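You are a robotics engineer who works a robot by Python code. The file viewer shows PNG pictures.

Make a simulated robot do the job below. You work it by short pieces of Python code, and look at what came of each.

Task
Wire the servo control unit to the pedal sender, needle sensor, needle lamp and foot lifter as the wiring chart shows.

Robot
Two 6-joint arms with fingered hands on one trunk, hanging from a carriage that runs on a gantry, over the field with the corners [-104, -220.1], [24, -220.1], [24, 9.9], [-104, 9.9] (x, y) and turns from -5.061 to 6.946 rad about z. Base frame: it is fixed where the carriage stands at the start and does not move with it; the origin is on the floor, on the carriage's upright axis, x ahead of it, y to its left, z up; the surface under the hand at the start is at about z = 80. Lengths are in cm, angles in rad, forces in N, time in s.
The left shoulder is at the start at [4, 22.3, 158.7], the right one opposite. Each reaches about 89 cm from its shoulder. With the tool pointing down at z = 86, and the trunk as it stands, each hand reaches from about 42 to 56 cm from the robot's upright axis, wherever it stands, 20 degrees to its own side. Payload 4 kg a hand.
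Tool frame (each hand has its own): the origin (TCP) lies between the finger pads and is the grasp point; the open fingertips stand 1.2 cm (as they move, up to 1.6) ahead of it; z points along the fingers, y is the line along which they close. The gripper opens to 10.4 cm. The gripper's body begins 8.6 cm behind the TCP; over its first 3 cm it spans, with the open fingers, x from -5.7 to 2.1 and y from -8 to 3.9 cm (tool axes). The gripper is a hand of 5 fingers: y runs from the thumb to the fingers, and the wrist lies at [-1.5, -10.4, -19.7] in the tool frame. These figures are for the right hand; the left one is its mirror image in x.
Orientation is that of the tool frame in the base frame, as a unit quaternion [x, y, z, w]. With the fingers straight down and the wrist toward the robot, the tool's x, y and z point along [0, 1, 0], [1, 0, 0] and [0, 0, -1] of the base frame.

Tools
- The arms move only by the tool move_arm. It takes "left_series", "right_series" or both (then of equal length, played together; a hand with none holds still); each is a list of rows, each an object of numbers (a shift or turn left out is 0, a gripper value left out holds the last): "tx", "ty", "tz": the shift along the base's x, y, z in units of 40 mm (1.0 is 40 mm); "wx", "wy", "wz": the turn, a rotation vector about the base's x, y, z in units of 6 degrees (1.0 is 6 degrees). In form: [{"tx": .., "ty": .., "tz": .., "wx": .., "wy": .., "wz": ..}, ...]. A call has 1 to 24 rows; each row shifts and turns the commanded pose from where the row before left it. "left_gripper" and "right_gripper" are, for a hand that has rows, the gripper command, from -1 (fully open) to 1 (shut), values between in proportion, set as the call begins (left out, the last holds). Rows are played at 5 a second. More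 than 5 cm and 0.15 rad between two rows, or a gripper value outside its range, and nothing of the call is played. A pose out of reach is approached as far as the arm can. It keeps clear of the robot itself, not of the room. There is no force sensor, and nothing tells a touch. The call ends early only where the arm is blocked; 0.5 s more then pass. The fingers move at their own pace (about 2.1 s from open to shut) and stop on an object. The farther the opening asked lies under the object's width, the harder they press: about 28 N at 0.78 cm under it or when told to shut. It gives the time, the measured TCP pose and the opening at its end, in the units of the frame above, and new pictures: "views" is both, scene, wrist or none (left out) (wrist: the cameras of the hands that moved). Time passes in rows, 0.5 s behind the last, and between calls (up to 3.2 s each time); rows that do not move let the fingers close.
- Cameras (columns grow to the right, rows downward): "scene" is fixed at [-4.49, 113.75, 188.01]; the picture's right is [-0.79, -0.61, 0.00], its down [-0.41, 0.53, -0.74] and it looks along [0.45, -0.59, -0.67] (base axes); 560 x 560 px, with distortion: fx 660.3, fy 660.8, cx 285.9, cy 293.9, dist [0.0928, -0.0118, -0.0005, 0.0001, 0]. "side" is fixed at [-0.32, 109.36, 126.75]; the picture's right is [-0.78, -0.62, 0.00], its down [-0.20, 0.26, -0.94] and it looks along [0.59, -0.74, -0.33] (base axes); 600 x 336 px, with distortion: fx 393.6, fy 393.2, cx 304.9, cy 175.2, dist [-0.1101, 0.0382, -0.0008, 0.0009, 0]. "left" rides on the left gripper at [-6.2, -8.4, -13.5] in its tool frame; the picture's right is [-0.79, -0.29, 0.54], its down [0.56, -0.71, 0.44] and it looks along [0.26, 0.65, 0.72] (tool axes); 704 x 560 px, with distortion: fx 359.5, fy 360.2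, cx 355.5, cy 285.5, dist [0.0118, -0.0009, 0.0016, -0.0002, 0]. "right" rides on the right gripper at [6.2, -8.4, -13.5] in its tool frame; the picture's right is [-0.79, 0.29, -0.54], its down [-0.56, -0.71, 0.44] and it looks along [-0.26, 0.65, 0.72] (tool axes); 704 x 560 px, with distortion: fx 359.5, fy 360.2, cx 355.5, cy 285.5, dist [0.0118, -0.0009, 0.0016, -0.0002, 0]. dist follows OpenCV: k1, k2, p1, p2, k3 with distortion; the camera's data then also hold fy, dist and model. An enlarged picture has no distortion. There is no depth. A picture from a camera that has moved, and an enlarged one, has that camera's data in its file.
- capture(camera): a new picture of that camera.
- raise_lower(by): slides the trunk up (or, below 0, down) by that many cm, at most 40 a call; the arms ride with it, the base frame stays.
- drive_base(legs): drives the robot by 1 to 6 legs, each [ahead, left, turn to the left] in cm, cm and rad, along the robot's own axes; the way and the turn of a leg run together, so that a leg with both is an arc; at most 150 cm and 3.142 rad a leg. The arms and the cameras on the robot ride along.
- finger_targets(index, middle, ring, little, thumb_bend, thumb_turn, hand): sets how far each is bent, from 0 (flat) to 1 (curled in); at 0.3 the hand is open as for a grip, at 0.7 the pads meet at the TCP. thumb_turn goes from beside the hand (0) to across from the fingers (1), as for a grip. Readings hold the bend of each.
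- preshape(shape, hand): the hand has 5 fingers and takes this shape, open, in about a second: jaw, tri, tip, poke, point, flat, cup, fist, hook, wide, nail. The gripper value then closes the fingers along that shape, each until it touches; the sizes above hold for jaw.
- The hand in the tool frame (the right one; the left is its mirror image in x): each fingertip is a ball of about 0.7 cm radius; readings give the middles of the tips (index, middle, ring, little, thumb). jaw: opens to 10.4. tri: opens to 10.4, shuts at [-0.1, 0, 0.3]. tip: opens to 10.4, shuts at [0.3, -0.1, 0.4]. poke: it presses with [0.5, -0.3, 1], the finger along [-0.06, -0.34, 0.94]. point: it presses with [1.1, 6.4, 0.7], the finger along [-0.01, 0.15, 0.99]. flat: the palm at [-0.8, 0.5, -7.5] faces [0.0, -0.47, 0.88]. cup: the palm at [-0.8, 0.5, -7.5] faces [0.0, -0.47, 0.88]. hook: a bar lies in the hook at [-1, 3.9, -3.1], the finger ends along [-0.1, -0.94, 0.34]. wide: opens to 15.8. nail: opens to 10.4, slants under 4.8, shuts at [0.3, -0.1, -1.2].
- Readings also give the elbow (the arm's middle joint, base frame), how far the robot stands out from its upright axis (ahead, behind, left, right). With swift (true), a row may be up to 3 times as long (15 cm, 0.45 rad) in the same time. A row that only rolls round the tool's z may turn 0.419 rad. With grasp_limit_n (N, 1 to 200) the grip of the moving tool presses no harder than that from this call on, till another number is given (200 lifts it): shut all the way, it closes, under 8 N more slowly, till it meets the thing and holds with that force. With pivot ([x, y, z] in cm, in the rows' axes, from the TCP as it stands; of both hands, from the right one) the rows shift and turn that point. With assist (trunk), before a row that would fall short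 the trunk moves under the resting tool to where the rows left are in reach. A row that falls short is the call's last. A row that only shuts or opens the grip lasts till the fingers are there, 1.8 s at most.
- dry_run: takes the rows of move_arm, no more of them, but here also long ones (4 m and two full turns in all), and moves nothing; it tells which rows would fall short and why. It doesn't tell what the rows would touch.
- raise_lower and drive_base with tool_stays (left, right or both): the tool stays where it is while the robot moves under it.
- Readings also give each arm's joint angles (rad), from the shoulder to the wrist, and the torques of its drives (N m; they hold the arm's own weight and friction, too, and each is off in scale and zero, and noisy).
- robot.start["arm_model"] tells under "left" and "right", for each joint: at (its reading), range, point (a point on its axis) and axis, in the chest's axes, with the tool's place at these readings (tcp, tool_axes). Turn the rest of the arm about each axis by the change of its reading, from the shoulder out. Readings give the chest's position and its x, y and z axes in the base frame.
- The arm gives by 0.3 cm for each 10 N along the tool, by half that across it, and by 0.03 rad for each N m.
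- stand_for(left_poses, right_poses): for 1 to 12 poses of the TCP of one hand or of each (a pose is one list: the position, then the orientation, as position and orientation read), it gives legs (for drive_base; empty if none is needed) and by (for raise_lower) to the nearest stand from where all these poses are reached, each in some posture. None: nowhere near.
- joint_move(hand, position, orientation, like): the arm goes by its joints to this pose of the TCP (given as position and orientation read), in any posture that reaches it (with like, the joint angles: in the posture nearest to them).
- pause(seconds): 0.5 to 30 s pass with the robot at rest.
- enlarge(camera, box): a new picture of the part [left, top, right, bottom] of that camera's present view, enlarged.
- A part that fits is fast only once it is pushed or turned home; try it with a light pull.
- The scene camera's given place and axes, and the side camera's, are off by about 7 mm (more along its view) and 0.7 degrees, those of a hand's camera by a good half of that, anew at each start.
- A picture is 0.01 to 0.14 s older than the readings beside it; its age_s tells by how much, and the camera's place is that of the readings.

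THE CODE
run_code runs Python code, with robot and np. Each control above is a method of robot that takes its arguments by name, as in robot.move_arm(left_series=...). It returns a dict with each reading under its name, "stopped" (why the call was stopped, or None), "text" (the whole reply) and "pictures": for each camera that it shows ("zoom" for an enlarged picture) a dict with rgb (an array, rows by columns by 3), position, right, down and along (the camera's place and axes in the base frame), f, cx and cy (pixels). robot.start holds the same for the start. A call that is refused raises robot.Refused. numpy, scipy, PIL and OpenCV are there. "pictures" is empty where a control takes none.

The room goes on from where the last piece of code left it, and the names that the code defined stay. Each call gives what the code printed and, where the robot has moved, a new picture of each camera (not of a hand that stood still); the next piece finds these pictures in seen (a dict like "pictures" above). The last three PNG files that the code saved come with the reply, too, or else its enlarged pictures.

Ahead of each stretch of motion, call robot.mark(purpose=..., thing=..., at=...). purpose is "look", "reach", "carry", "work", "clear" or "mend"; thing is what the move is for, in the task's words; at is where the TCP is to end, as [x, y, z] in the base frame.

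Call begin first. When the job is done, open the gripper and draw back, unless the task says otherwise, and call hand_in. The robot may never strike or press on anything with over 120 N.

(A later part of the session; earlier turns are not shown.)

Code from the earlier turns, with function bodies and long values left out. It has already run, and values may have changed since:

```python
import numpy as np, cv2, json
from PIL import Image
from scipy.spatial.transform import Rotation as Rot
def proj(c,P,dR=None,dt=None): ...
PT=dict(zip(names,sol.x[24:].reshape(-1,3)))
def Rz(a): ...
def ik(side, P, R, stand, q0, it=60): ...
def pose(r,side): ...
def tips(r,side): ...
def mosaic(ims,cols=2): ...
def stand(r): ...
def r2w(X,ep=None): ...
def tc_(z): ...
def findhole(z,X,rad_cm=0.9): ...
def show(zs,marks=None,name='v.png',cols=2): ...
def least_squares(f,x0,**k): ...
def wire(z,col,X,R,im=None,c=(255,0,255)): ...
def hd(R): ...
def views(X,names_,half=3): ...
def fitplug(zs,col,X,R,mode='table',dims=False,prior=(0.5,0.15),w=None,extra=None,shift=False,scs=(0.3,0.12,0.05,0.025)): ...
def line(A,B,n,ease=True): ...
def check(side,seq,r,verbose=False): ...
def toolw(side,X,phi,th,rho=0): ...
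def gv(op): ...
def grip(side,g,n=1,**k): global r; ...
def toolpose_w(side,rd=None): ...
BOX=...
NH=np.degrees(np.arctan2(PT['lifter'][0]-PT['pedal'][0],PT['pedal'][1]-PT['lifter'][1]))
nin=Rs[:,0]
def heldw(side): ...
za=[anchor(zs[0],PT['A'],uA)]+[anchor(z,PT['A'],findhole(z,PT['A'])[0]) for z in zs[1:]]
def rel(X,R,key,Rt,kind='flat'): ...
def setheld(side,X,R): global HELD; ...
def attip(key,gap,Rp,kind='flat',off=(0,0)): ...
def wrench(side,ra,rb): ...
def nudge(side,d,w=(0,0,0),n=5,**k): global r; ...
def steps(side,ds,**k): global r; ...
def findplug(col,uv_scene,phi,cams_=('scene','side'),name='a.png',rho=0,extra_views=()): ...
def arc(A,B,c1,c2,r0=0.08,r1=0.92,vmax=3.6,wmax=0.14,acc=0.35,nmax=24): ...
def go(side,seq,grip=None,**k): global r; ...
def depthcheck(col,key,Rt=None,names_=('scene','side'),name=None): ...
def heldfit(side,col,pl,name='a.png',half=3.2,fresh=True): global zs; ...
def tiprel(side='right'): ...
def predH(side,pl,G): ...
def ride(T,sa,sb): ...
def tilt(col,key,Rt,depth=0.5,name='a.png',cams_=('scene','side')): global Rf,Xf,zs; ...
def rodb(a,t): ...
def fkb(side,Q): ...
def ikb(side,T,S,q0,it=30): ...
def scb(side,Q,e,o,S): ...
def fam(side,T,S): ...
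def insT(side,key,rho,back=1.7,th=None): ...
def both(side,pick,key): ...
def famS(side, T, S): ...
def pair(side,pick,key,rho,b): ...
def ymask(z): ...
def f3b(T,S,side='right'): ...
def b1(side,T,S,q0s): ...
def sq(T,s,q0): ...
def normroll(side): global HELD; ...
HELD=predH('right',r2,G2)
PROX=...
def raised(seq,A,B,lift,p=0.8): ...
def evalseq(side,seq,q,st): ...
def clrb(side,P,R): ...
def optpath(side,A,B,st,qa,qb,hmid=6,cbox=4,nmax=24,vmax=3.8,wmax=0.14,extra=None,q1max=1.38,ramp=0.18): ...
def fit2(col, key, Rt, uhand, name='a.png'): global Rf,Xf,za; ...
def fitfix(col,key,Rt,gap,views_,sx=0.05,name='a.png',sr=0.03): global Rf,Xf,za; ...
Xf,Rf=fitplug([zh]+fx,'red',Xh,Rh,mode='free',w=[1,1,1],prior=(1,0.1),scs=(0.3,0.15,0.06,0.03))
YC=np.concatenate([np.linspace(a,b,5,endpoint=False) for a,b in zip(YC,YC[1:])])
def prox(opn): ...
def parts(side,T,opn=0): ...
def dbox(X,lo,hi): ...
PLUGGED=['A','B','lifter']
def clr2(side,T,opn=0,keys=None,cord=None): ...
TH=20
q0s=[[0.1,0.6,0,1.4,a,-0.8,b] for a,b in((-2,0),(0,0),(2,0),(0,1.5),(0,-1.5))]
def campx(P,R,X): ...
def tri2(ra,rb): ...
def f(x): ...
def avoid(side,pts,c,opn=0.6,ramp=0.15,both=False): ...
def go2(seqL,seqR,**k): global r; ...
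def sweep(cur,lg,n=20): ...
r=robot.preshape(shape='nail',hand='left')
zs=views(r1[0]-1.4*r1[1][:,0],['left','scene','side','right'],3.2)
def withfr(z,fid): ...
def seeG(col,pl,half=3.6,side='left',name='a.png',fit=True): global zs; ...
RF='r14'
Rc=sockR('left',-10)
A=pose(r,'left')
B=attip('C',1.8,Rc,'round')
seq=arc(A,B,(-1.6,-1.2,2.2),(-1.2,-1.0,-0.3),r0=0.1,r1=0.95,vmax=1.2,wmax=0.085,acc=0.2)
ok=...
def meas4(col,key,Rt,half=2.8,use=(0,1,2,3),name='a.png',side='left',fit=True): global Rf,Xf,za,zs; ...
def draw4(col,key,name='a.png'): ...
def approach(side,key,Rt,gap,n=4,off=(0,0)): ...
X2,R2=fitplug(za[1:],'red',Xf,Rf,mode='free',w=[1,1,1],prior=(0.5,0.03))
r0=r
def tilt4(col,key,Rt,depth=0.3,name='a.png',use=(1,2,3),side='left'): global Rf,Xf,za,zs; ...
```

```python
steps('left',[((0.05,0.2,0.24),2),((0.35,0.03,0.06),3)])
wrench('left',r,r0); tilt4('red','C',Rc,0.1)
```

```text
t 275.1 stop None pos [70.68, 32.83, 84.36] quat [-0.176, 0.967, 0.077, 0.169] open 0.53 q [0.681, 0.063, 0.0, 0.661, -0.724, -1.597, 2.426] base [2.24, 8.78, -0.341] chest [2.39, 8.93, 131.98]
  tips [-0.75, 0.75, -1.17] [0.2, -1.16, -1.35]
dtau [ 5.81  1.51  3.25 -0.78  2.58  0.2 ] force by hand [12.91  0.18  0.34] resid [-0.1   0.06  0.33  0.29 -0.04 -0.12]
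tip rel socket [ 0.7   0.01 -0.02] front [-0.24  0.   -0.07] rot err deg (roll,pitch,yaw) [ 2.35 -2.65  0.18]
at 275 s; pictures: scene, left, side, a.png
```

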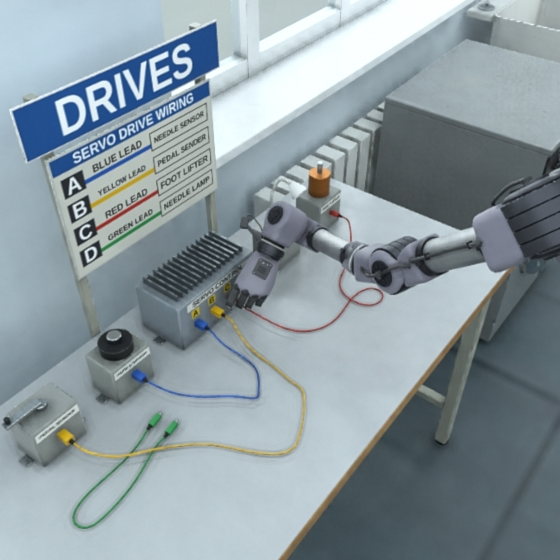

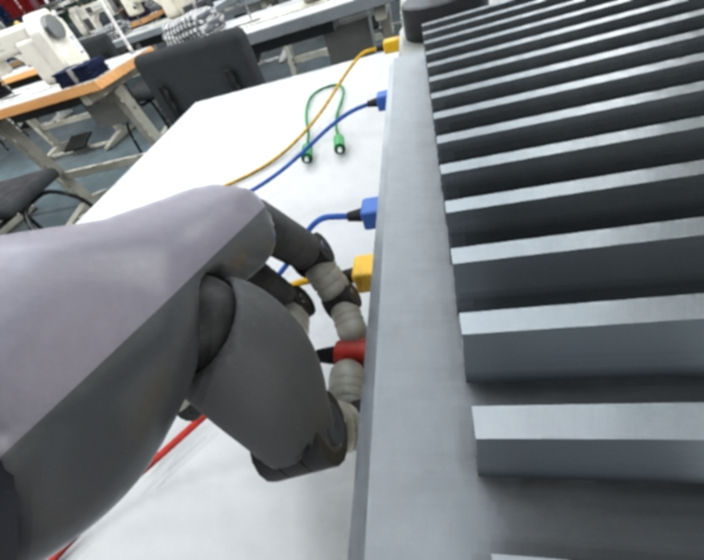

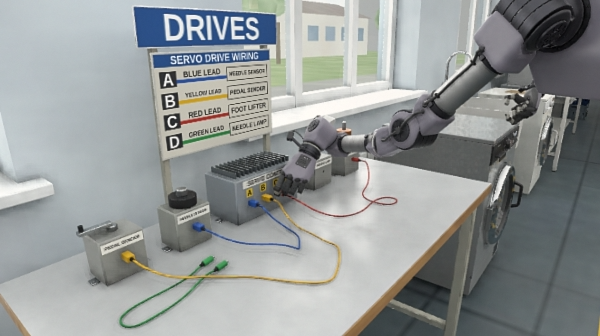

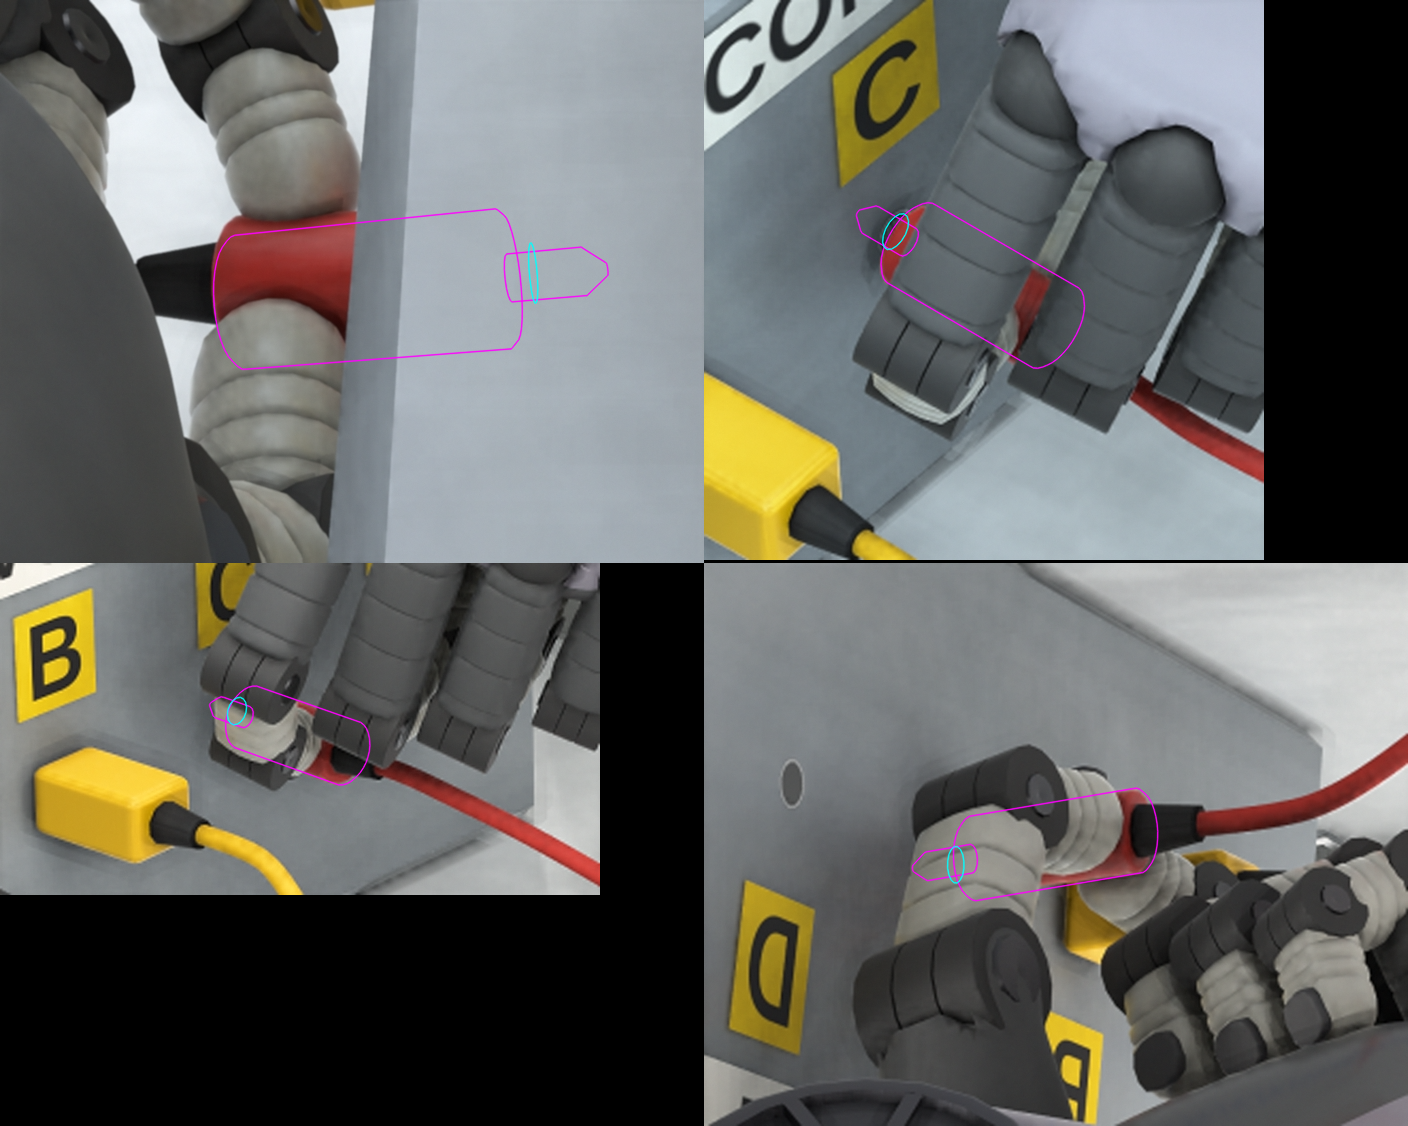

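```python
steps('left',[((0.1,-0.04,0.12),2),((0.3,-0.03,0.04),3)])
wrench('left',r,r0); tilt4('red','C',Rc,0.1)
```

```text
t 276.3 stop None pos [70.93, 32.73, 84.61] quat [-0.175, 0.967, 0.076, 0.168] open 0.54 q [0.696, 0.063, 0.0, 0.641, -0.724, -1.592, 2.428] base [2.24, 8.78, -0.341] chest [2.41, 8.92, 131.97]
  tips [-0.75, 0.75, -1.17] [0.2, -1.16, -1.35]
dtau [ 6.5   2.59  3.62 -1.18  1.91  0.24] force by hand [10.81  1.18  3.6 ] resid [-0.02  0.08  0.27  0.45 -0.1  -0.12]
tip rel socket [ 1.15  0.01 -0.01] front [ 0.2  -0.02  0.  ] rot err deg (roll,pitch,yaw) [0.15 0.65 1.91]
at 276 s; pictures: scene, left, side, a.png
```

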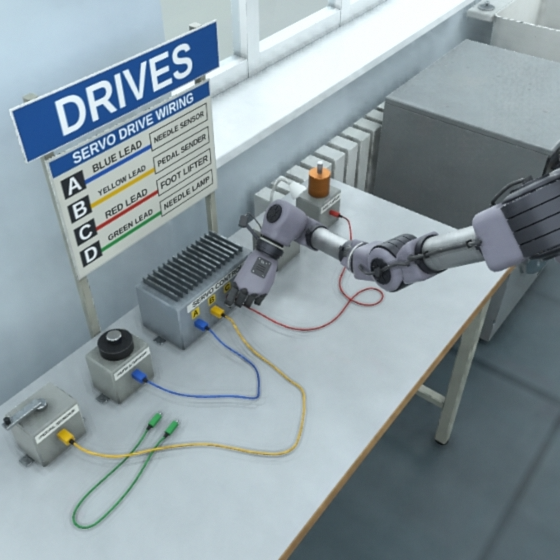

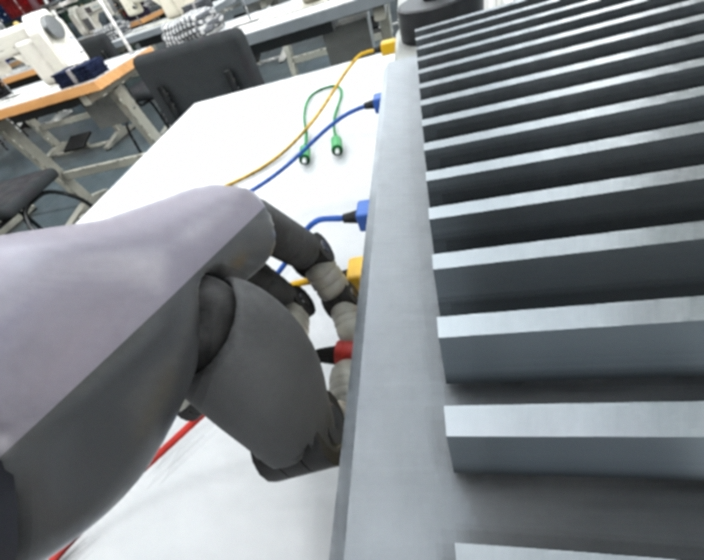

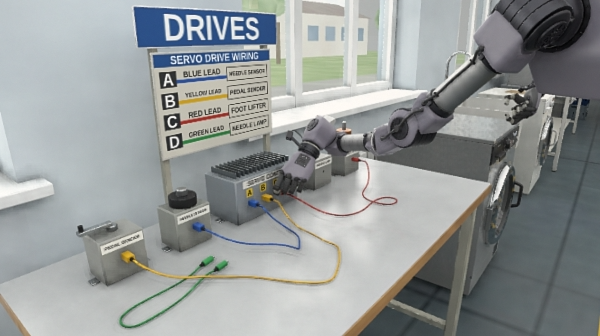

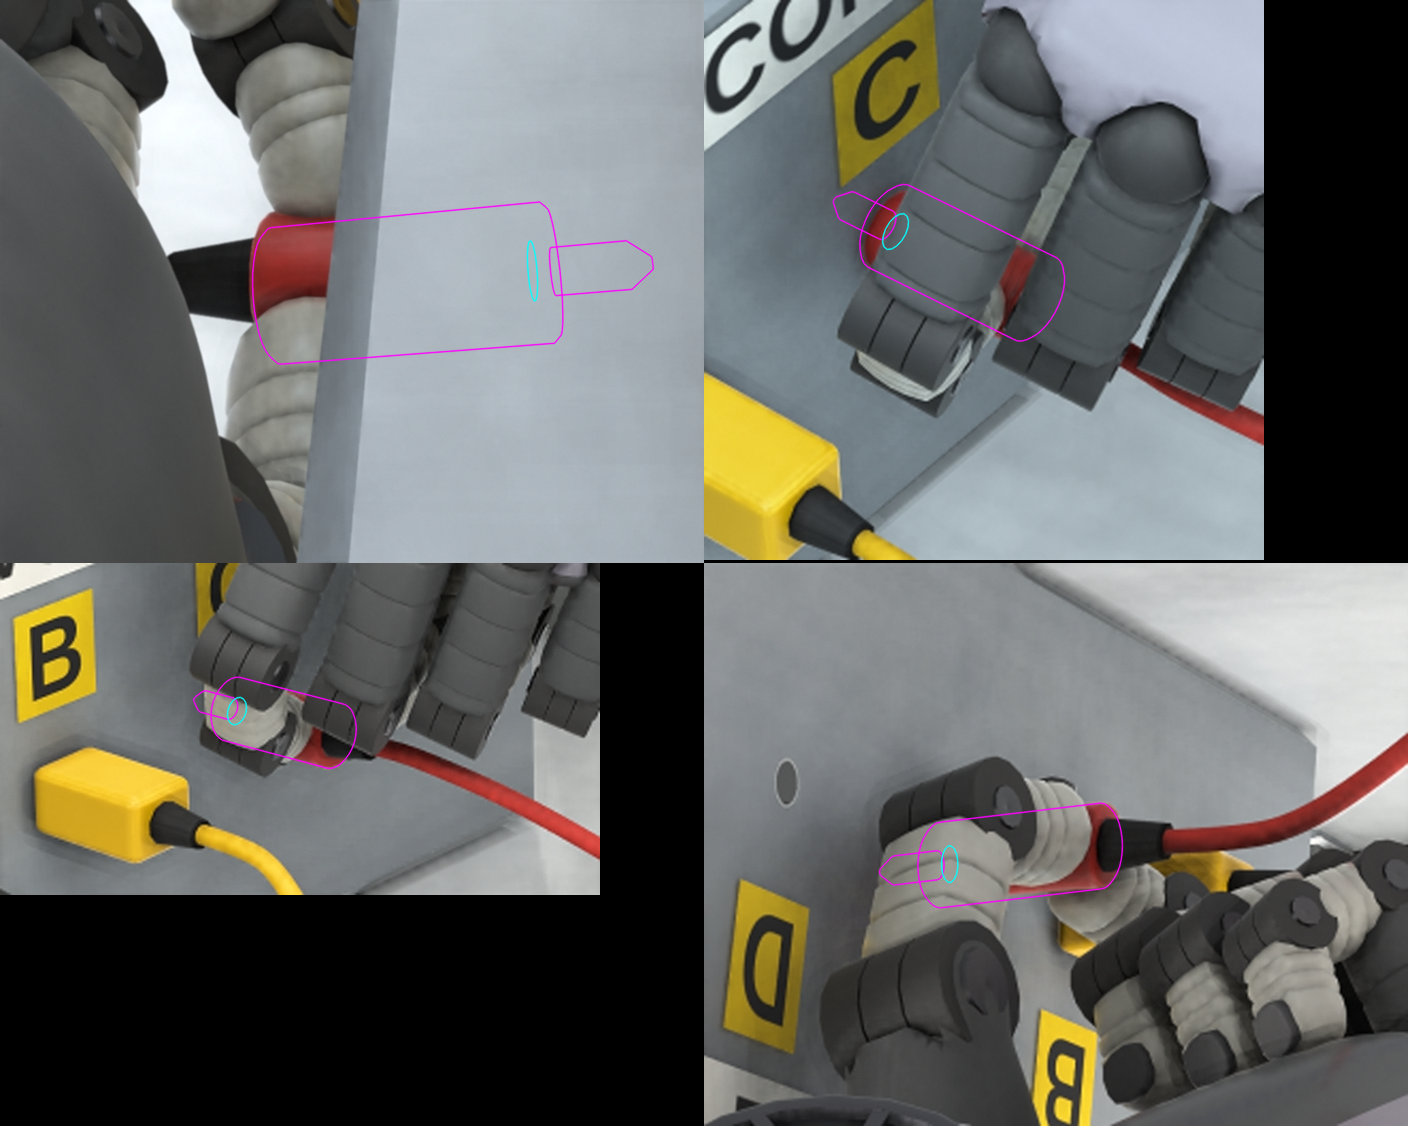

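```python
steps('left',[((-1.15,-0.1,-0.2),4)])
wrench('left',r,r0); tilt4('red','C',Rc,0.0)
```

```text
t 277.4 stop None pos [70.69, 32.4, 84.55] quat [-0.175, 0.967, 0.074, 0.171] open 0.52 q [0.663, 0.056, 0.0, 0.698, -0.726, -1.609, 2.416] base [2.26, 8.77, -0.341] chest [2.62, 8.93, 131.86]
  tips [-0.75, 0.75, -1.17] [-0.09, -1.27, -1.18]
dtau [ 0.51  0.1   0.54 -0.5  -1.22  0.1 ] force by hand [-5.34 -0.45  5.4 ] resid [-0.01  0.01  0.05  0.06 -0.02  0.12]
tip rel socket [ 0.95  0.05 -0.01] front [-0.   -0.02  0.04] rot err deg (roll,pitch,yaw) [0.76 2.92 4.08]
at 277 s; pictures: scene, left, side, a.png
```

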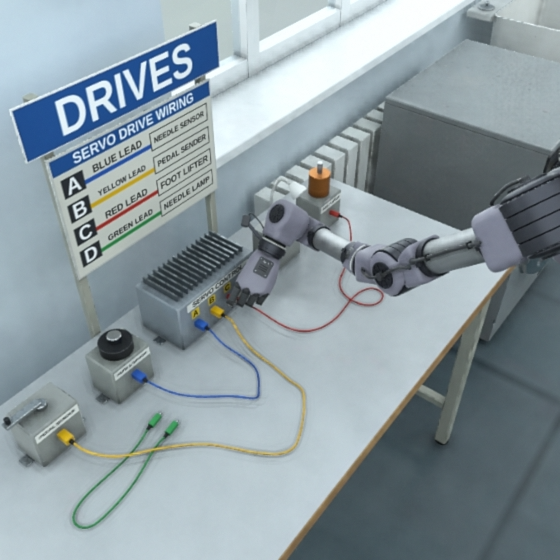

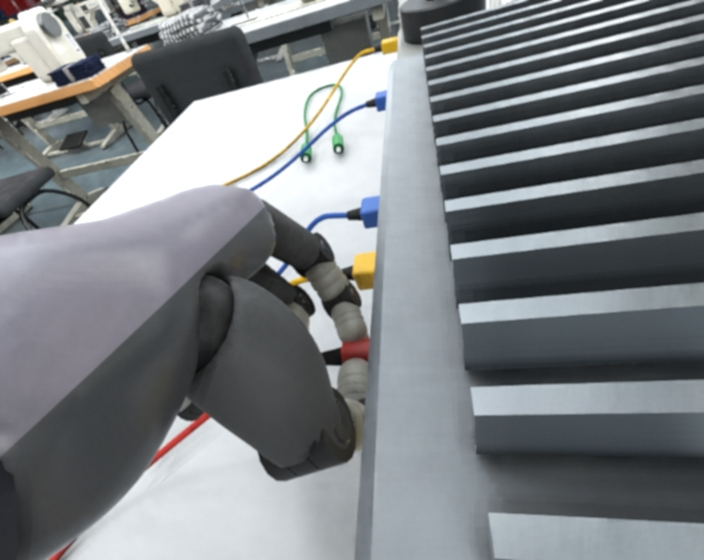

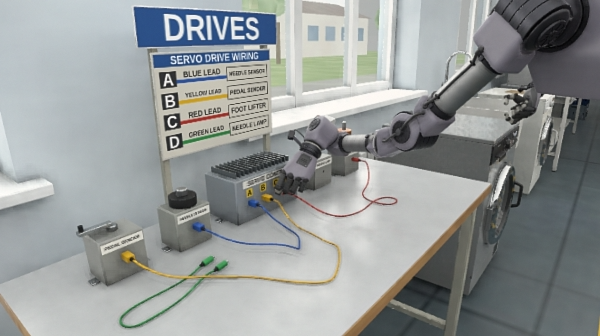

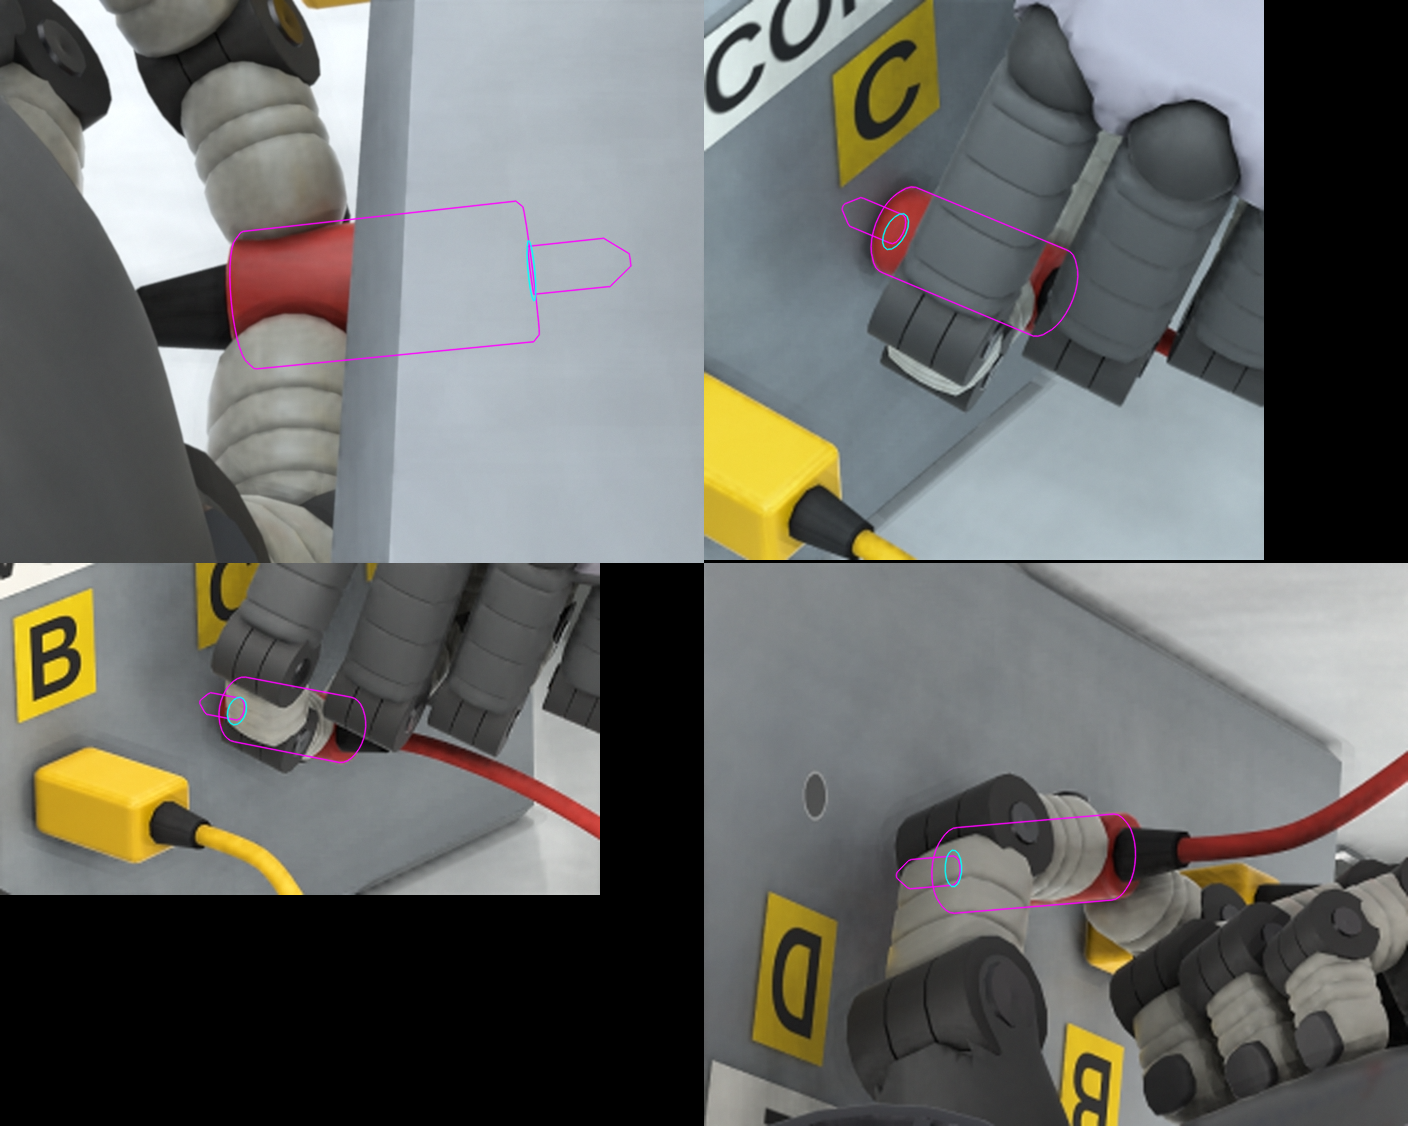

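```python
PLUGGED.append('C')
zs=views(r2w(tips(r,'left'))[[0,4]].mean(0)+[0,0.5,1],['left','scene','side','right'],4.5); zs[3]=withfr(zs[3],RF)
X,rad=parts('left',pose(r,'left')); ims=[]
for z in zs:
    im=z['rgb'].copy(); tc=tc_(z)
    for i in (0,1,18,7,19,20,12,2,3,4,5,8,9):
        u=proj(tc,X[i]); d=(X[i]-tc['position'])@tc['along']; c=tuple(int(round(a)) for a in u)
        cv2.circle(im,c,int(rad[i]*z['f']/d),(255,0,0) if i in(18,20) else (255,255,0),1,cv2.LINE_AA); cv2.putText(im,str(i),c,0,0.4,(255,0,255),1)
    ims.append(im)
Image.fromarray(mosaic(ims,2)).save('a.png'); Image.fromarray(mosaic([z['rgb'] for z in zs],2)).save('b.png')
```

```text
at 277 s; pictures: a.png, b.png
```

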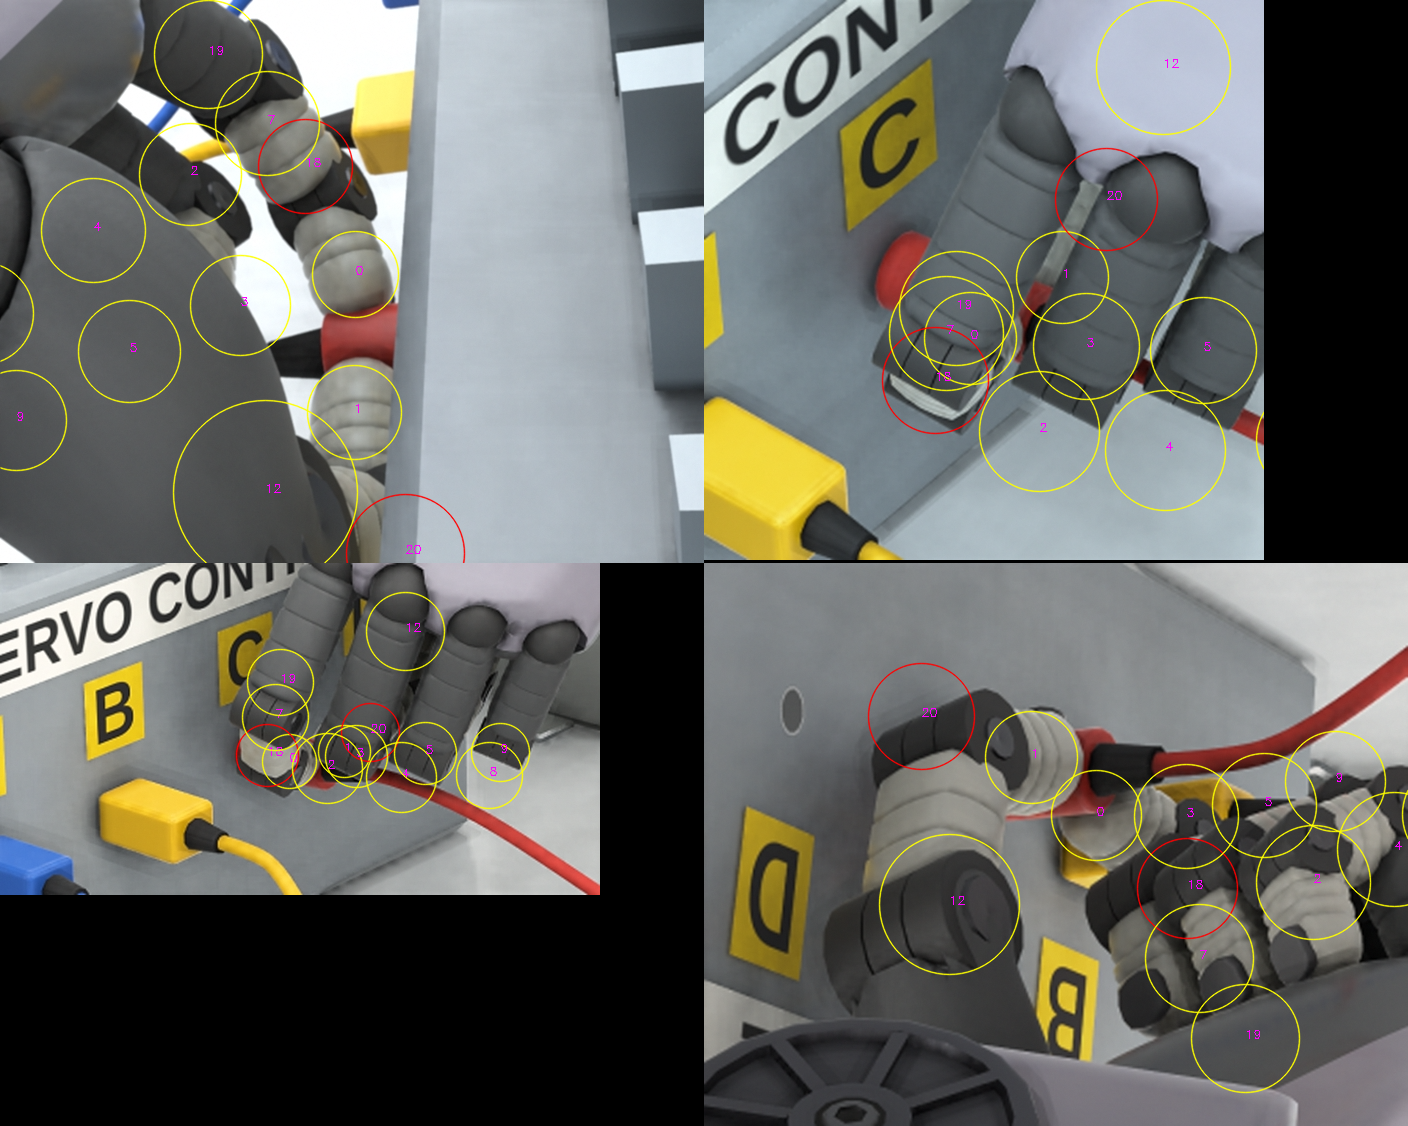

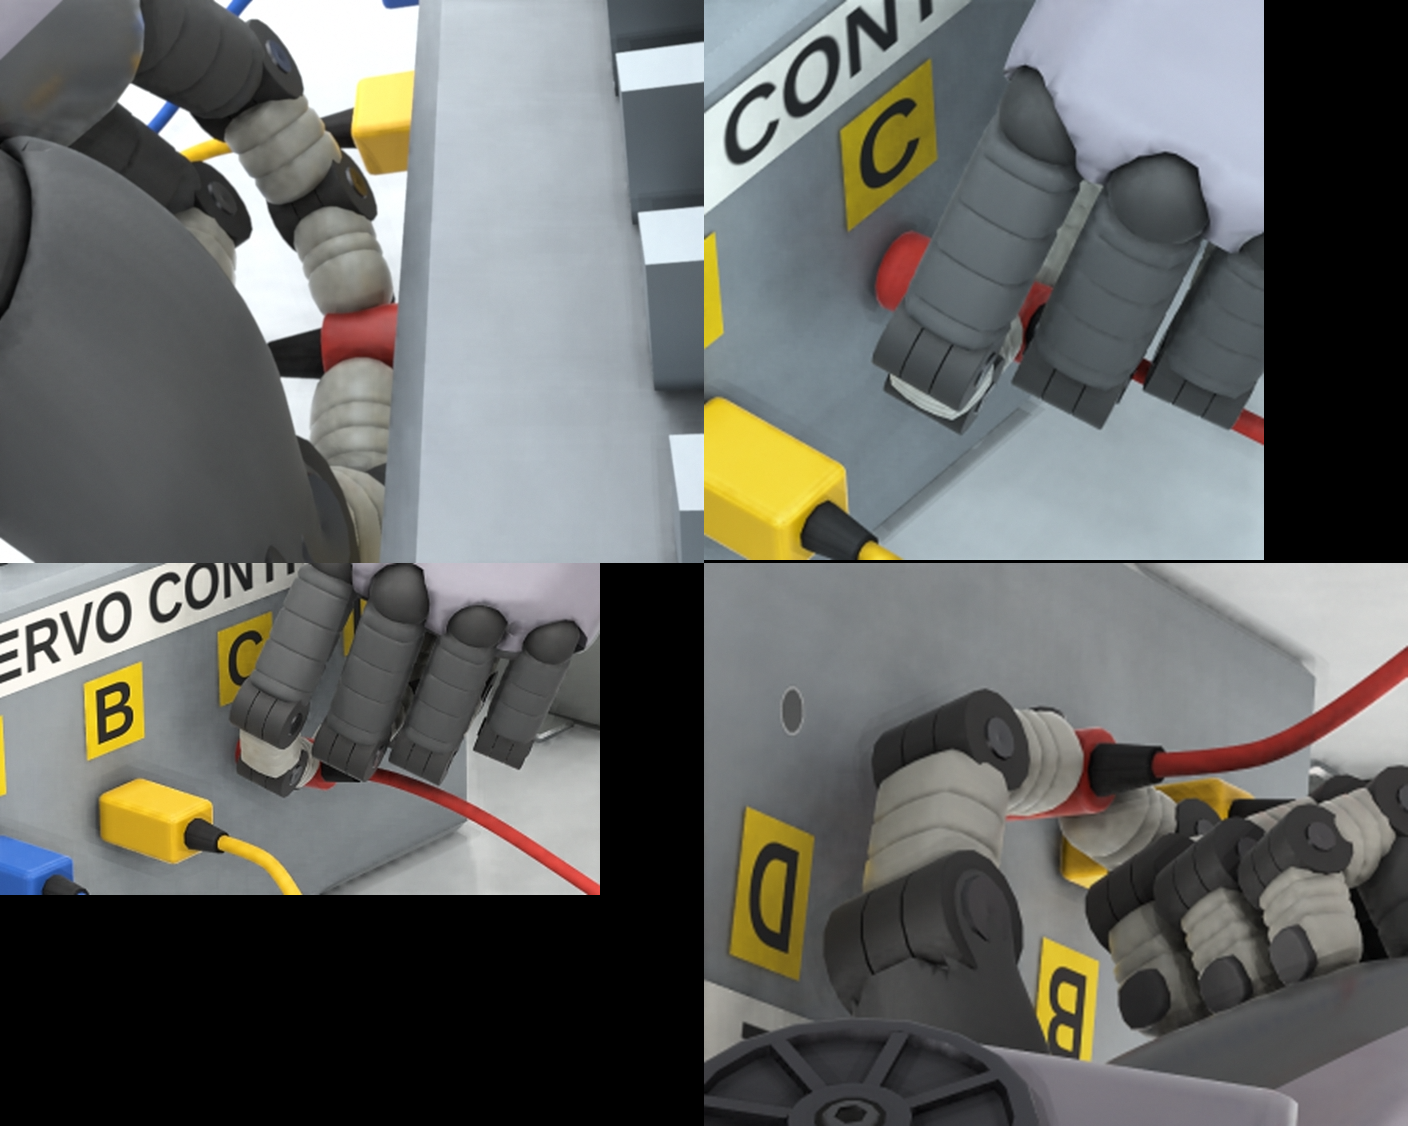

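```python
Pw,Rw=toolpose_w('left')
def knuck(obs,x0,hl=0.75,xfix=None):
    def f(x):
        rr=[]
        for i,uv,sg in obs:
            tc=tc_(zs[i]); X=Pw+Rw@(x+[sg*hl,0,0]); rr+=list((proj(tc,X)-uv)/(zs[i]['f']/((X-tc['position'])@tc['along'])))
        if xfix is not None: rr.append((x[0]-xfix))
        return rr
    s=least_squares(f,x0); print(s.x.round(2),np.round(s.fun,2)); return s.x
knuck([(0,(355,180),-1),(2,(298,213),1),(3,(491,252),1)],[-0.85,3,-2])
knuck([(0,(282,55),-1),(2,(297,158),1),(1,(1000-704,363),1)],[-0.85,3.5,-4])
knuck([(3,(296,175),1)],[0,-3.4,-1.2],hl=0.85,xfix=-0.08)
knuck([(3,(271,342),1)],[0,-3.4,-4.2],hl=1.05,xfix=-0.05)
g1=findplug('green',(155,419),-79,name='a.png'); g2=findplug('green',(171,428),-80,name='b.png')
```

```text
[-0.7   2.37 -1.5 ] [0.03 0.08 0.01 0.1  0.01 0.15]
[-0.96  3.83 -3.66] [-0.14  0.11  0.03 -0.   -0.2  -0.04]
[-0.08 -2.7  -1.76] [-0.  0.  0.]
[-0.05 -3.98 -5.27] [-0.  0.  0.]
green [64.58 63.23 80.62] -79.4
green [60.64 62.57 80.65] -79.8
at 277 s; pictures: a.png, b.png
```

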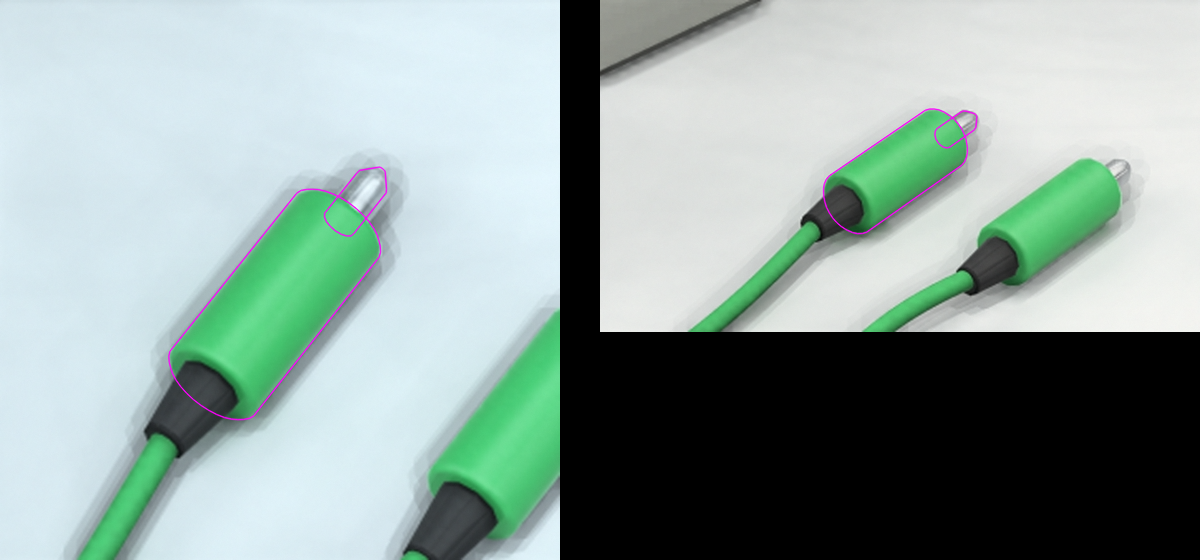

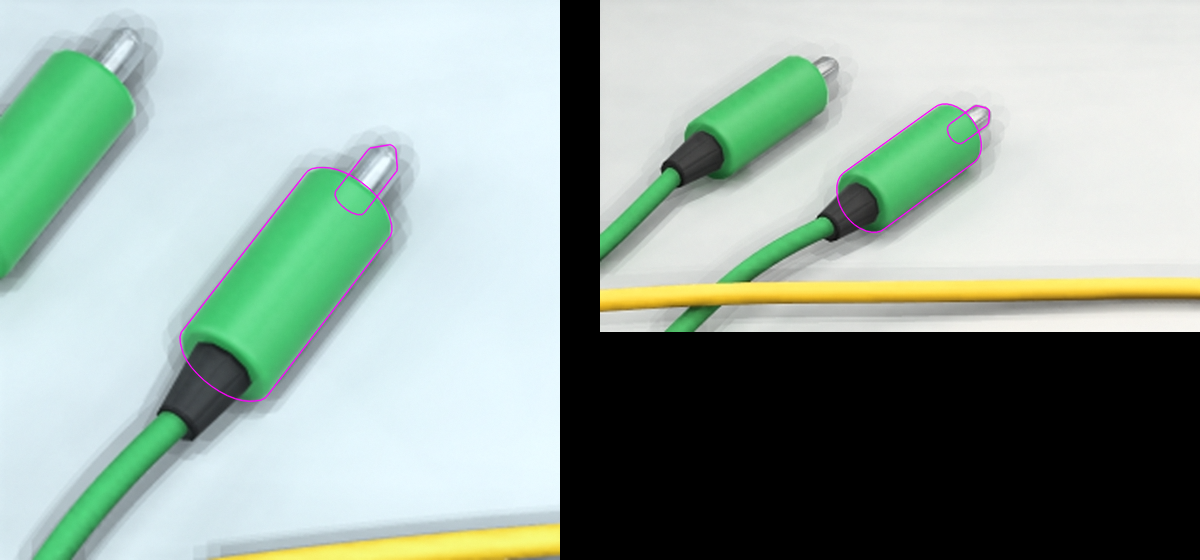

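```python
PROX[18]=[0.7,2.4,-1.5,0.8]; PROX[7]=[0.85,3.1,-2.6,0.75]; PROX[19]=[0.96,3.83,-3.66,0.9]; PROX[20]=[-0.08,-2.7,-1.76,0.95]; PROX[12]=[-0.05,-3.9,-5.0,1.25]
def cmask(rgb,col):
    h=cv2.cvtColor(rgb,cv2.COLOR_RGB2HSV); H,S_,V=[h[...,i].astype(int) for i in range(3)]
    m={'blue':(H>100)&(H<122)&(S_>110),'yellow':(H>16)&(H<32)&(S_>110),'green':(H>55)&(H<85)&(S_>80),'red':((H<7)|(H>172))&(S_>110)}[col]&(V>50)
    return cv2.dilate(m.astype(np.uint8),np.ones((2,2),np.uint8))>0
def carve(col,lo,hi,zz,step=0.3):
    g=np.stack(np.meshgrid(*[np.arange(a,b,step) for a,b in zip(lo,hi)],indexing='ij'),-1).reshape(-1,3)
    for z in zz:
        m=cmask(z['rgb'],col); u=np.round(proj(tc_(z),g)).astype(int); ok=(u[:,0]>=0)&(u[:,1]>=0)&(u[:,0]<m.shape[1])&(u[:,1]<m.shape[0])
        k=np.zeros(len(g),bool); k[ok]=m[u[ok,1],u[ok,0]]; g=g[k]
    return g
zz=views(np.array([60,58,82.]),['scene','side'],22)
BC=carve('blue',(45,38,80.1),(70,64,86),zz); YC2=carve('yellow',(40,36,80.1),(70,82,86),zz); GC=carve('green',(50,60,80.1),(70,92,81.5),zz)
def topview(sets,name='a.png',lo=(40,0),hi=(80,92),s=9,T=None):
    im=np.full((int((hi[0]-lo[0])*s),int((hi[1]-lo[1])*s),3),255,np.uint8)
    px=lambda p:(int((hi[1]-p[1])*s),int((hi[0]-p[0])*s))
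    for x in range(lo[0],hi[0],10): cv2.line(im,px((x,lo[1])),px((x,hi[1])),(220,220,220),1); cv2.putText(im,str(x),px((x,hi[1])),0,0.4,(0,0,0))
    for y in range(lo[1],hi[1],10): cv2.line(im,px((lo[0],y)),px((hi[0],y)),(220,220,220),1); cv2.putText(im,str(y),px((lo[0]+.3,y)),0,0.4,(0,0,0))
    for b in BOX: cv2.rectangle(im,px((b[0],b[2])),px((b[1],b[3])),(90,90,90),1)
    for pts,c in sets:
        for p in pts[np.argsort(pts[:,2])]: cv2.circle(im,px(p),2,tuple(int(a*(1-min(0.85,max(0,p[2]-80.2)/6))) for a in c),-1)
    Image.fromarray(im).save(name)
topview([(BC,(60,120,255)),(YC2,(255,210,0)),(GC,(0,200,60))]); show(zz,None,'b.png')
for x in range(56,70): 
    k=(np.abs(BC[:,0]-x)<0.3)&(BC[:,1]>52); 
    if k.any(): print(x,BC[k].mean(0).round(1),np.ptp(BC[k],axis=0).round(1))
```

```text
56 [55.9 52.7 82.6] [0.3 1.5 0.9]
57 [57.2 53.7 82.6] [0.3 1.5 0.9]
58 [58.1 54.5 82.7] [0.3 2.1 1.2]
59 [59.  55.3 82.7] [0.3 1.5 0.9]
60 [60.2 56.3 82.9] [0.3 2.1 1.5]
61 [61.  57.1 83.2] [0.3 1.8 1.5]
62 [61.9 57.7 83.3] [0.3 2.4 1.8]
63 [63.1 58.8 83.9] [0.3 2.1 1.8]
64 [64.1 59.3 84.2] [0.3 1.8 1.8]
65 [64.9 59.7 84.4] [0.3 1.8 2.1]
66 [66.1 60.1 84.7] [0.3 1.5 1.8]
67 [67.  60.4 85. ] [0.3 1.5 1.8]
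68 [67.9 60.7 85.2] [0.3 1.2 1.5]
69 [69.1 60.8 85.2] [0.3 1.2 1.2]
at 277 s; pictures: a.png, b.png
```

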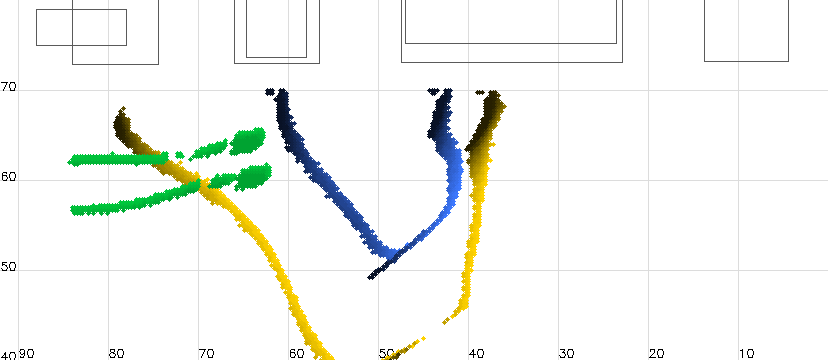

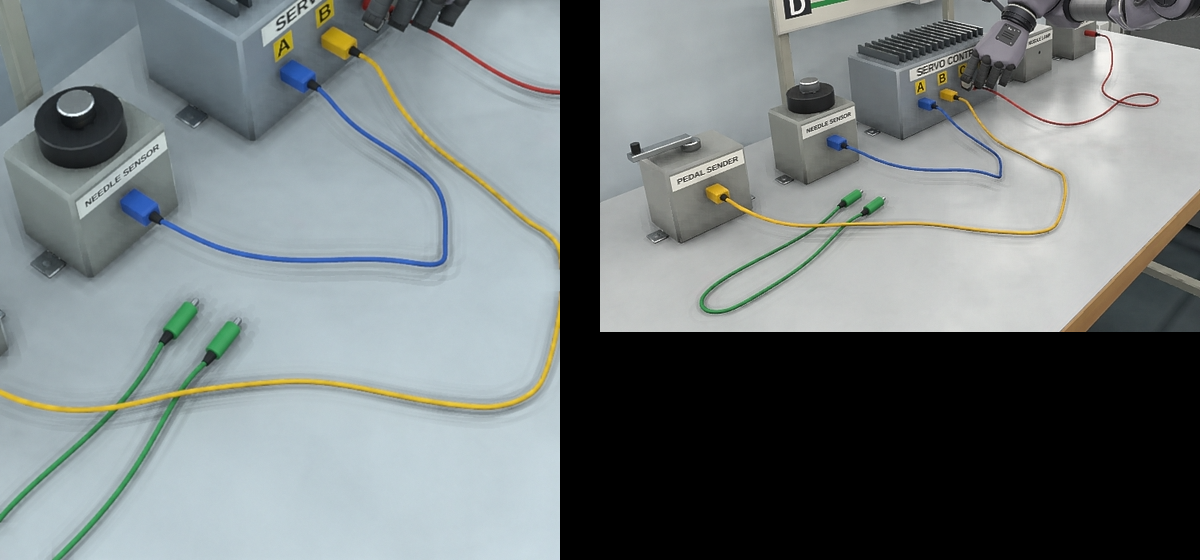

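```python
def plugpts(pl): return np.array([pl[0]-s*pl[1][:,0] for s in np.linspace(0.3,2.6,6)])
st=stand(r); ql=np.array(r['left_joint angles']); A=pose(r,'left')
G=toolw('left',g2[0]-2.25*g2[1][:,0]-0.3*g2[1][:,1]+[0,0,.27],-80,TH,-3)
Hh=(G[0]-0.8*g2[1][:,1]+[0,0,2.0],G[1])
sc,qg=b1('left',G,np.array([st]),q0s); qg=qg[0]; print(sc,qg)
X,rad=parts('left',G,0.42); d=np.linalg.norm(X[:,None]-plugpts(g1),axis=2).min(1)-rad-0.675; print('twin',d.min().round(2),d.argmin(),clr2('left',G,0.42,[],YC2),clr2('left',G,0.42,[],BC)['cord'])
B1=(A[0]+Rc[:,2]*2.4-nin*0.6,A[1]); q1,e=ik('left',*B1,st,ql); qh,e=ik('left',*Hh,st,qg)
PL=np.concatenate([np.linspace(PT[k],PT[k]-[4.2,0,0],6) for k in ('A','B','C','sensor')]+[np.linspace(PT['C']-[4.2,0,0],PT['C']-[8,0,1.5],4)])
OB=np.concatenate([BC[::12],YC2[::25],PL]); print(len(OB))
seq=line(A,B1,3)+optpath('left',B1,Hh,st,q1,qh,hmid=7,cbox=3,nmax=21,ramp=0.2,extra=avoid('left',OB,2.5,0.5,0.15,True))
check('left',seq,r)
for T in seq: print(T[0].round(1),clr2('left',T,0.5,['B','C'],OB))
```

```text
[0.26] [-0.28  1.02  0.    1.14  1.3  -0.41  0.4 ]
twin 0.02 18 {'table': (0.34, 18), 'box': (8.39, 19), 'cord': (-0.9, 8)} (5.57, 19)
194
rows 15 table [8.3, 9.7, 11.0, 11.6, 11.7, 11.6, 11.3, 10.8, 10.1, 8.8, 7.3, 5.9, 4.5, 3.2, 2.1] 
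boxes [1.8, 2.3, 3.0, 3.4, 3.7, 4.1, 5.5, 5.8, 6.3, 6.5, 6.9, 7.6, 8.3, 8.9, 9.4] elbow z 102.4
check: margin 0.28 max dq 0.21 lowest elbow/wrist 100.0 end q [-0.43  1.11  0.    1.26  1.26 -0.34  0.59]
[70.5 32.3 85.2] {'table': (5.66, 20), 'box': (1.05, 20), 'B': (1.29, 18), 'C': (0.15, 0), 'cord': (0.63, 3)}
[70.3 32.1 86.2] {'table': (6.64, 20), 'box': (1.3, 20), 'B': (2.08, 18), 'C': (0.97, 0), 'cord': (1.64, 3)}
[70.1 32.  86.9] {'table': (7.33, 20), 'box': (1.48, 20), 'B': (2.71, 18), 'C': (1.57, 1), 'cord': (2.27, 0)}
[70.  33.2 87.9] {'table': (8.38, 20), 'box': (1.69, 20), 'B': (3.05, 18), 'C': (2.1, 1), 'cord': (2.75, 1)}
[69.7 34.9 89.3] {'table': (9.0, 0), 'box': (2.19, 20), 'B': (3.96, 0), 'C': (3.55, 1), 'cord': (4.05, 1)}
[69.1 37.5 90.6] {'table': (9.0, 0), 'box': (3.05, 20), 'B': (5.09, 1), 'C': (5.27, 20), 'cord': (5.28, 0)}
[68.6 40.4 91.1] {'table': (9.0, 0), 'box': (3.47, 0), 'B': (5.81, 1), 'C': (7.18, 20), 'cord': (5.71, 1)}
[68.1 43.1 91.2] {'table': (9.0, 0), 'box': (3.65, 18), 'B': (6.72, 20), 'C': (9.3, 20), 'cord': (5.95, 0)}
[67.5 45.9 91.1] {'table': (9.0, 0), 'box': (4.08, 18), 'B': (8.17, 20), 'C': (11.7, 20), 'cord': (5.67, 1)}
[66.7 48.8 90.7] {'table': (9.0, 0), 'box': (5.54, 0), 'B': (10.45, 20), 'C': (14.57, 20), 'cord': (6.42, 20)}
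[65.4 52.2 90.2] {'table': (9.0, 0), 'box': (5.55, 18), 'B': (13.57, 20), 'C': (18.04, 20), 'cord': (6.74, 2)}
[64.2 55.5 89.5] {'table': (9.0, 0), 'box': (6.05, 18), 'B': (16.92, 20), 'C': (21.58, 20), 'cord': (4.96, 18)}
[63.1 58.7 88.3] {'table': (8.78, 18), 'box': (6.26, 19), 'B': (20.22, 20), 'C': (25.0, 20), 'cord': (3.18, 18)}
[61.9 61.  86.8] {'table': (7.19, 18), 'box': (6.72, 19), 'B': (22.88, 20), 'C': (27.69, 20), 'cord': (2.83, 18)}
[61.  62.4 85.3] {'table': (5.79, 18), 'box': (7.39, 19), 'B': (24.61, 20), 'C': (29.42, 20), 'cord': (3.36, 18)}
[60.3 63.2 84. ] {'table': (4.5, 18), 'box': (8.01, 19), 'B': (25.91, 20), 'C': (30.7, 20), 'cord': (4.05, 8)}
[59.7 63.9 82.7] {'table': (3.28, 18), 'box': (8.61, 19), 'B': (26.82, 0), 'C': (31.73, 22), 'cord': (2.73, 8)}
[59.2 64.4 81.6] {'table': (2.34, 18), 'box': (9.12, 19), 'B': (27.45, 0), 'C': (32.29, 22), 'cord': (1.59, 5)}
at 277 s; pictures: none, as the robot has not moved
```

```python
B1=(A[0]+Rc[:,2]*2.6-nin*1.0,A[1]); q1,e=ik('left',*B1,st,ql)
seq=line(A,B1,3)+optpath('left',B1,Hh,st,q1,qh,hmid=7,cbox=5,nmax=21,ramp=0.18,extra=avoid('left',OB,3,0.5,0.15,True))
assert check('left',seq,r)>0.2
cs_=[clr2('left',T,0.5,['B','C'],OB) for T in seq]; print([c['cord'][0] for c in cs_]); assert min(c['cord'][0] for c in cs_[1:])>1
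robot.mark(purpose='clear',thing='red plug in socket C',at=B1[0].round(1).tolist())
grip('left',gv(2.1))
robot.mark(purpose='reach',thing='green plug for socket D',at=G[0].round(1).tolist())
go('left',seq)
depthcheck('red','C',Rc,name='b.png'); seeG('green',g2,4)
```

```text
rows 16 table [8.6, 10.2, 11.3, 11.7, 11.8, 11.7, 11.3, 10.8, 10.2, 9.3, 8.0, 6.6, 5.4, 4.3, 3.1, 2.1] 
boxes [2.7, 3.8, 4.9, 5.4, 5.7, 5.9, 6.4, 7.9, 8.3, 8.3, 8.3, 8.5, 8.8, 9.0, 9.2, 9.4] elbow z 101.0
check: margin 0.26 max dq 0.21 lowest elbow/wrist 100.0 end q [-0.43  1.11  0.    1.26  1.26 -0.34  0.59]
[0.71, 1.81, 2.46, 3.17, 4.51, 5.44, 5.9, 5.85, 5.66, 5.97, 7.25, 6.72, 5.29, 3.65, 3.25, 3.42, 3.92, 2.71, 1.59]
t 278.9 stop None pos [70.35, 32.35, 84.74] quat [-0.175, 0.967, 0.076, 0.17] open 2.15 q [0.656, 0.056, 0.0, 0.71, -0.728, -1.616, 2.416] base [2.24, 8.77, -0.341] chest [2.57, 8.94, 131.87]
  tips [-0.72, 1.72, -1.2] [0.06, -1.89, -1.24] [0.72, 0.94, 0.95, 0.97, 0.5, 1.0]
t 283.2 stop None pos [59.18, 64.63, 81.49] quat [0.524, 0.833, -0.111, 0.138] open 2.09 q [-0.391, 1.098, 0.0, 1.232, 1.292, -0.36, 0.525] base [2.24, 8.77, -0.341] chest [2.58, 8.95, 131.87]
  err [-0.05  0.23 -0.09] [-0.16  0.11  0.04] tips [-0.72, 1.72, -1.2] [0.06, -1.89, -1.24]
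Traceback (most recent call last):
  File "code235", line 10, in <module>
    depthcheck('red','C',Rc,name='b.png'); seeG('green',g2,4)
    ~~~~~~~~~~^^^^^^^^^^^^^^^^^^^^^^^^^^^
  File "code76", line 4, in depthcheck
    X,R=fitplug(zz,col,PT[key]-nin*0.05,Rt,mode='free',w=[1]*len(zz),prior=(0.5,0.02),extra=lambda X,R:np.r_[(X[1]-PT[key][1]-0.03)/0.04,(X[2]-PT[key][2])/0.04],scs=(0.2,0.1,0.05,0.025))
        ~~~~~~~^^^^^^^^^^^^^^^^^^^^^^^^^^^^^^^^^^^^^^^^^^^^^^^^^^^^^^^^^^^^^^^^^^^^^^^^^^^^^^^^^^^^^^^^^^^^^^^^^^^^^^^^^^^^^^^^^^^^^^^^^^^^^^^^^^^^^^^^^^^^^^^^^^^^^^^^^^^^^^^^^^^^^^^^^^^
  File "code30", line 5, in fitplug
    C=[contour(z,col,X,R,kind) for z in zs]; w=w or [1 if z['name'] in('left','right') else 0.4 for z in zs]
       ~~~~~~~^^^^^^^^^^^^^^^^
  File "code29", line 24, in contour
    k=max(3,int(0.12*s)|1); m=cv2.morphologyEx(m,cv2.MORPH_OPEN,np.ones((3,3),np.uint8))
                              ~~~~~~~~~~~~~~~~^^^^^^^^^^^^^^^^^^^^^^^^^^^^^^^^^^^^^^^^^^
cv2.error: OpenCV(4.12.0) :-1: error: (-5:Bad argument) in function 'morphologyEx'
> Overload resolution failed:
>  - src data type = bool is not supported
>  - Expected Ptr<cv::UMat> for argument 'src'
at 283 s; pictures: scene, left, side, 1165_zoom.png, 1167_zoom.png
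```

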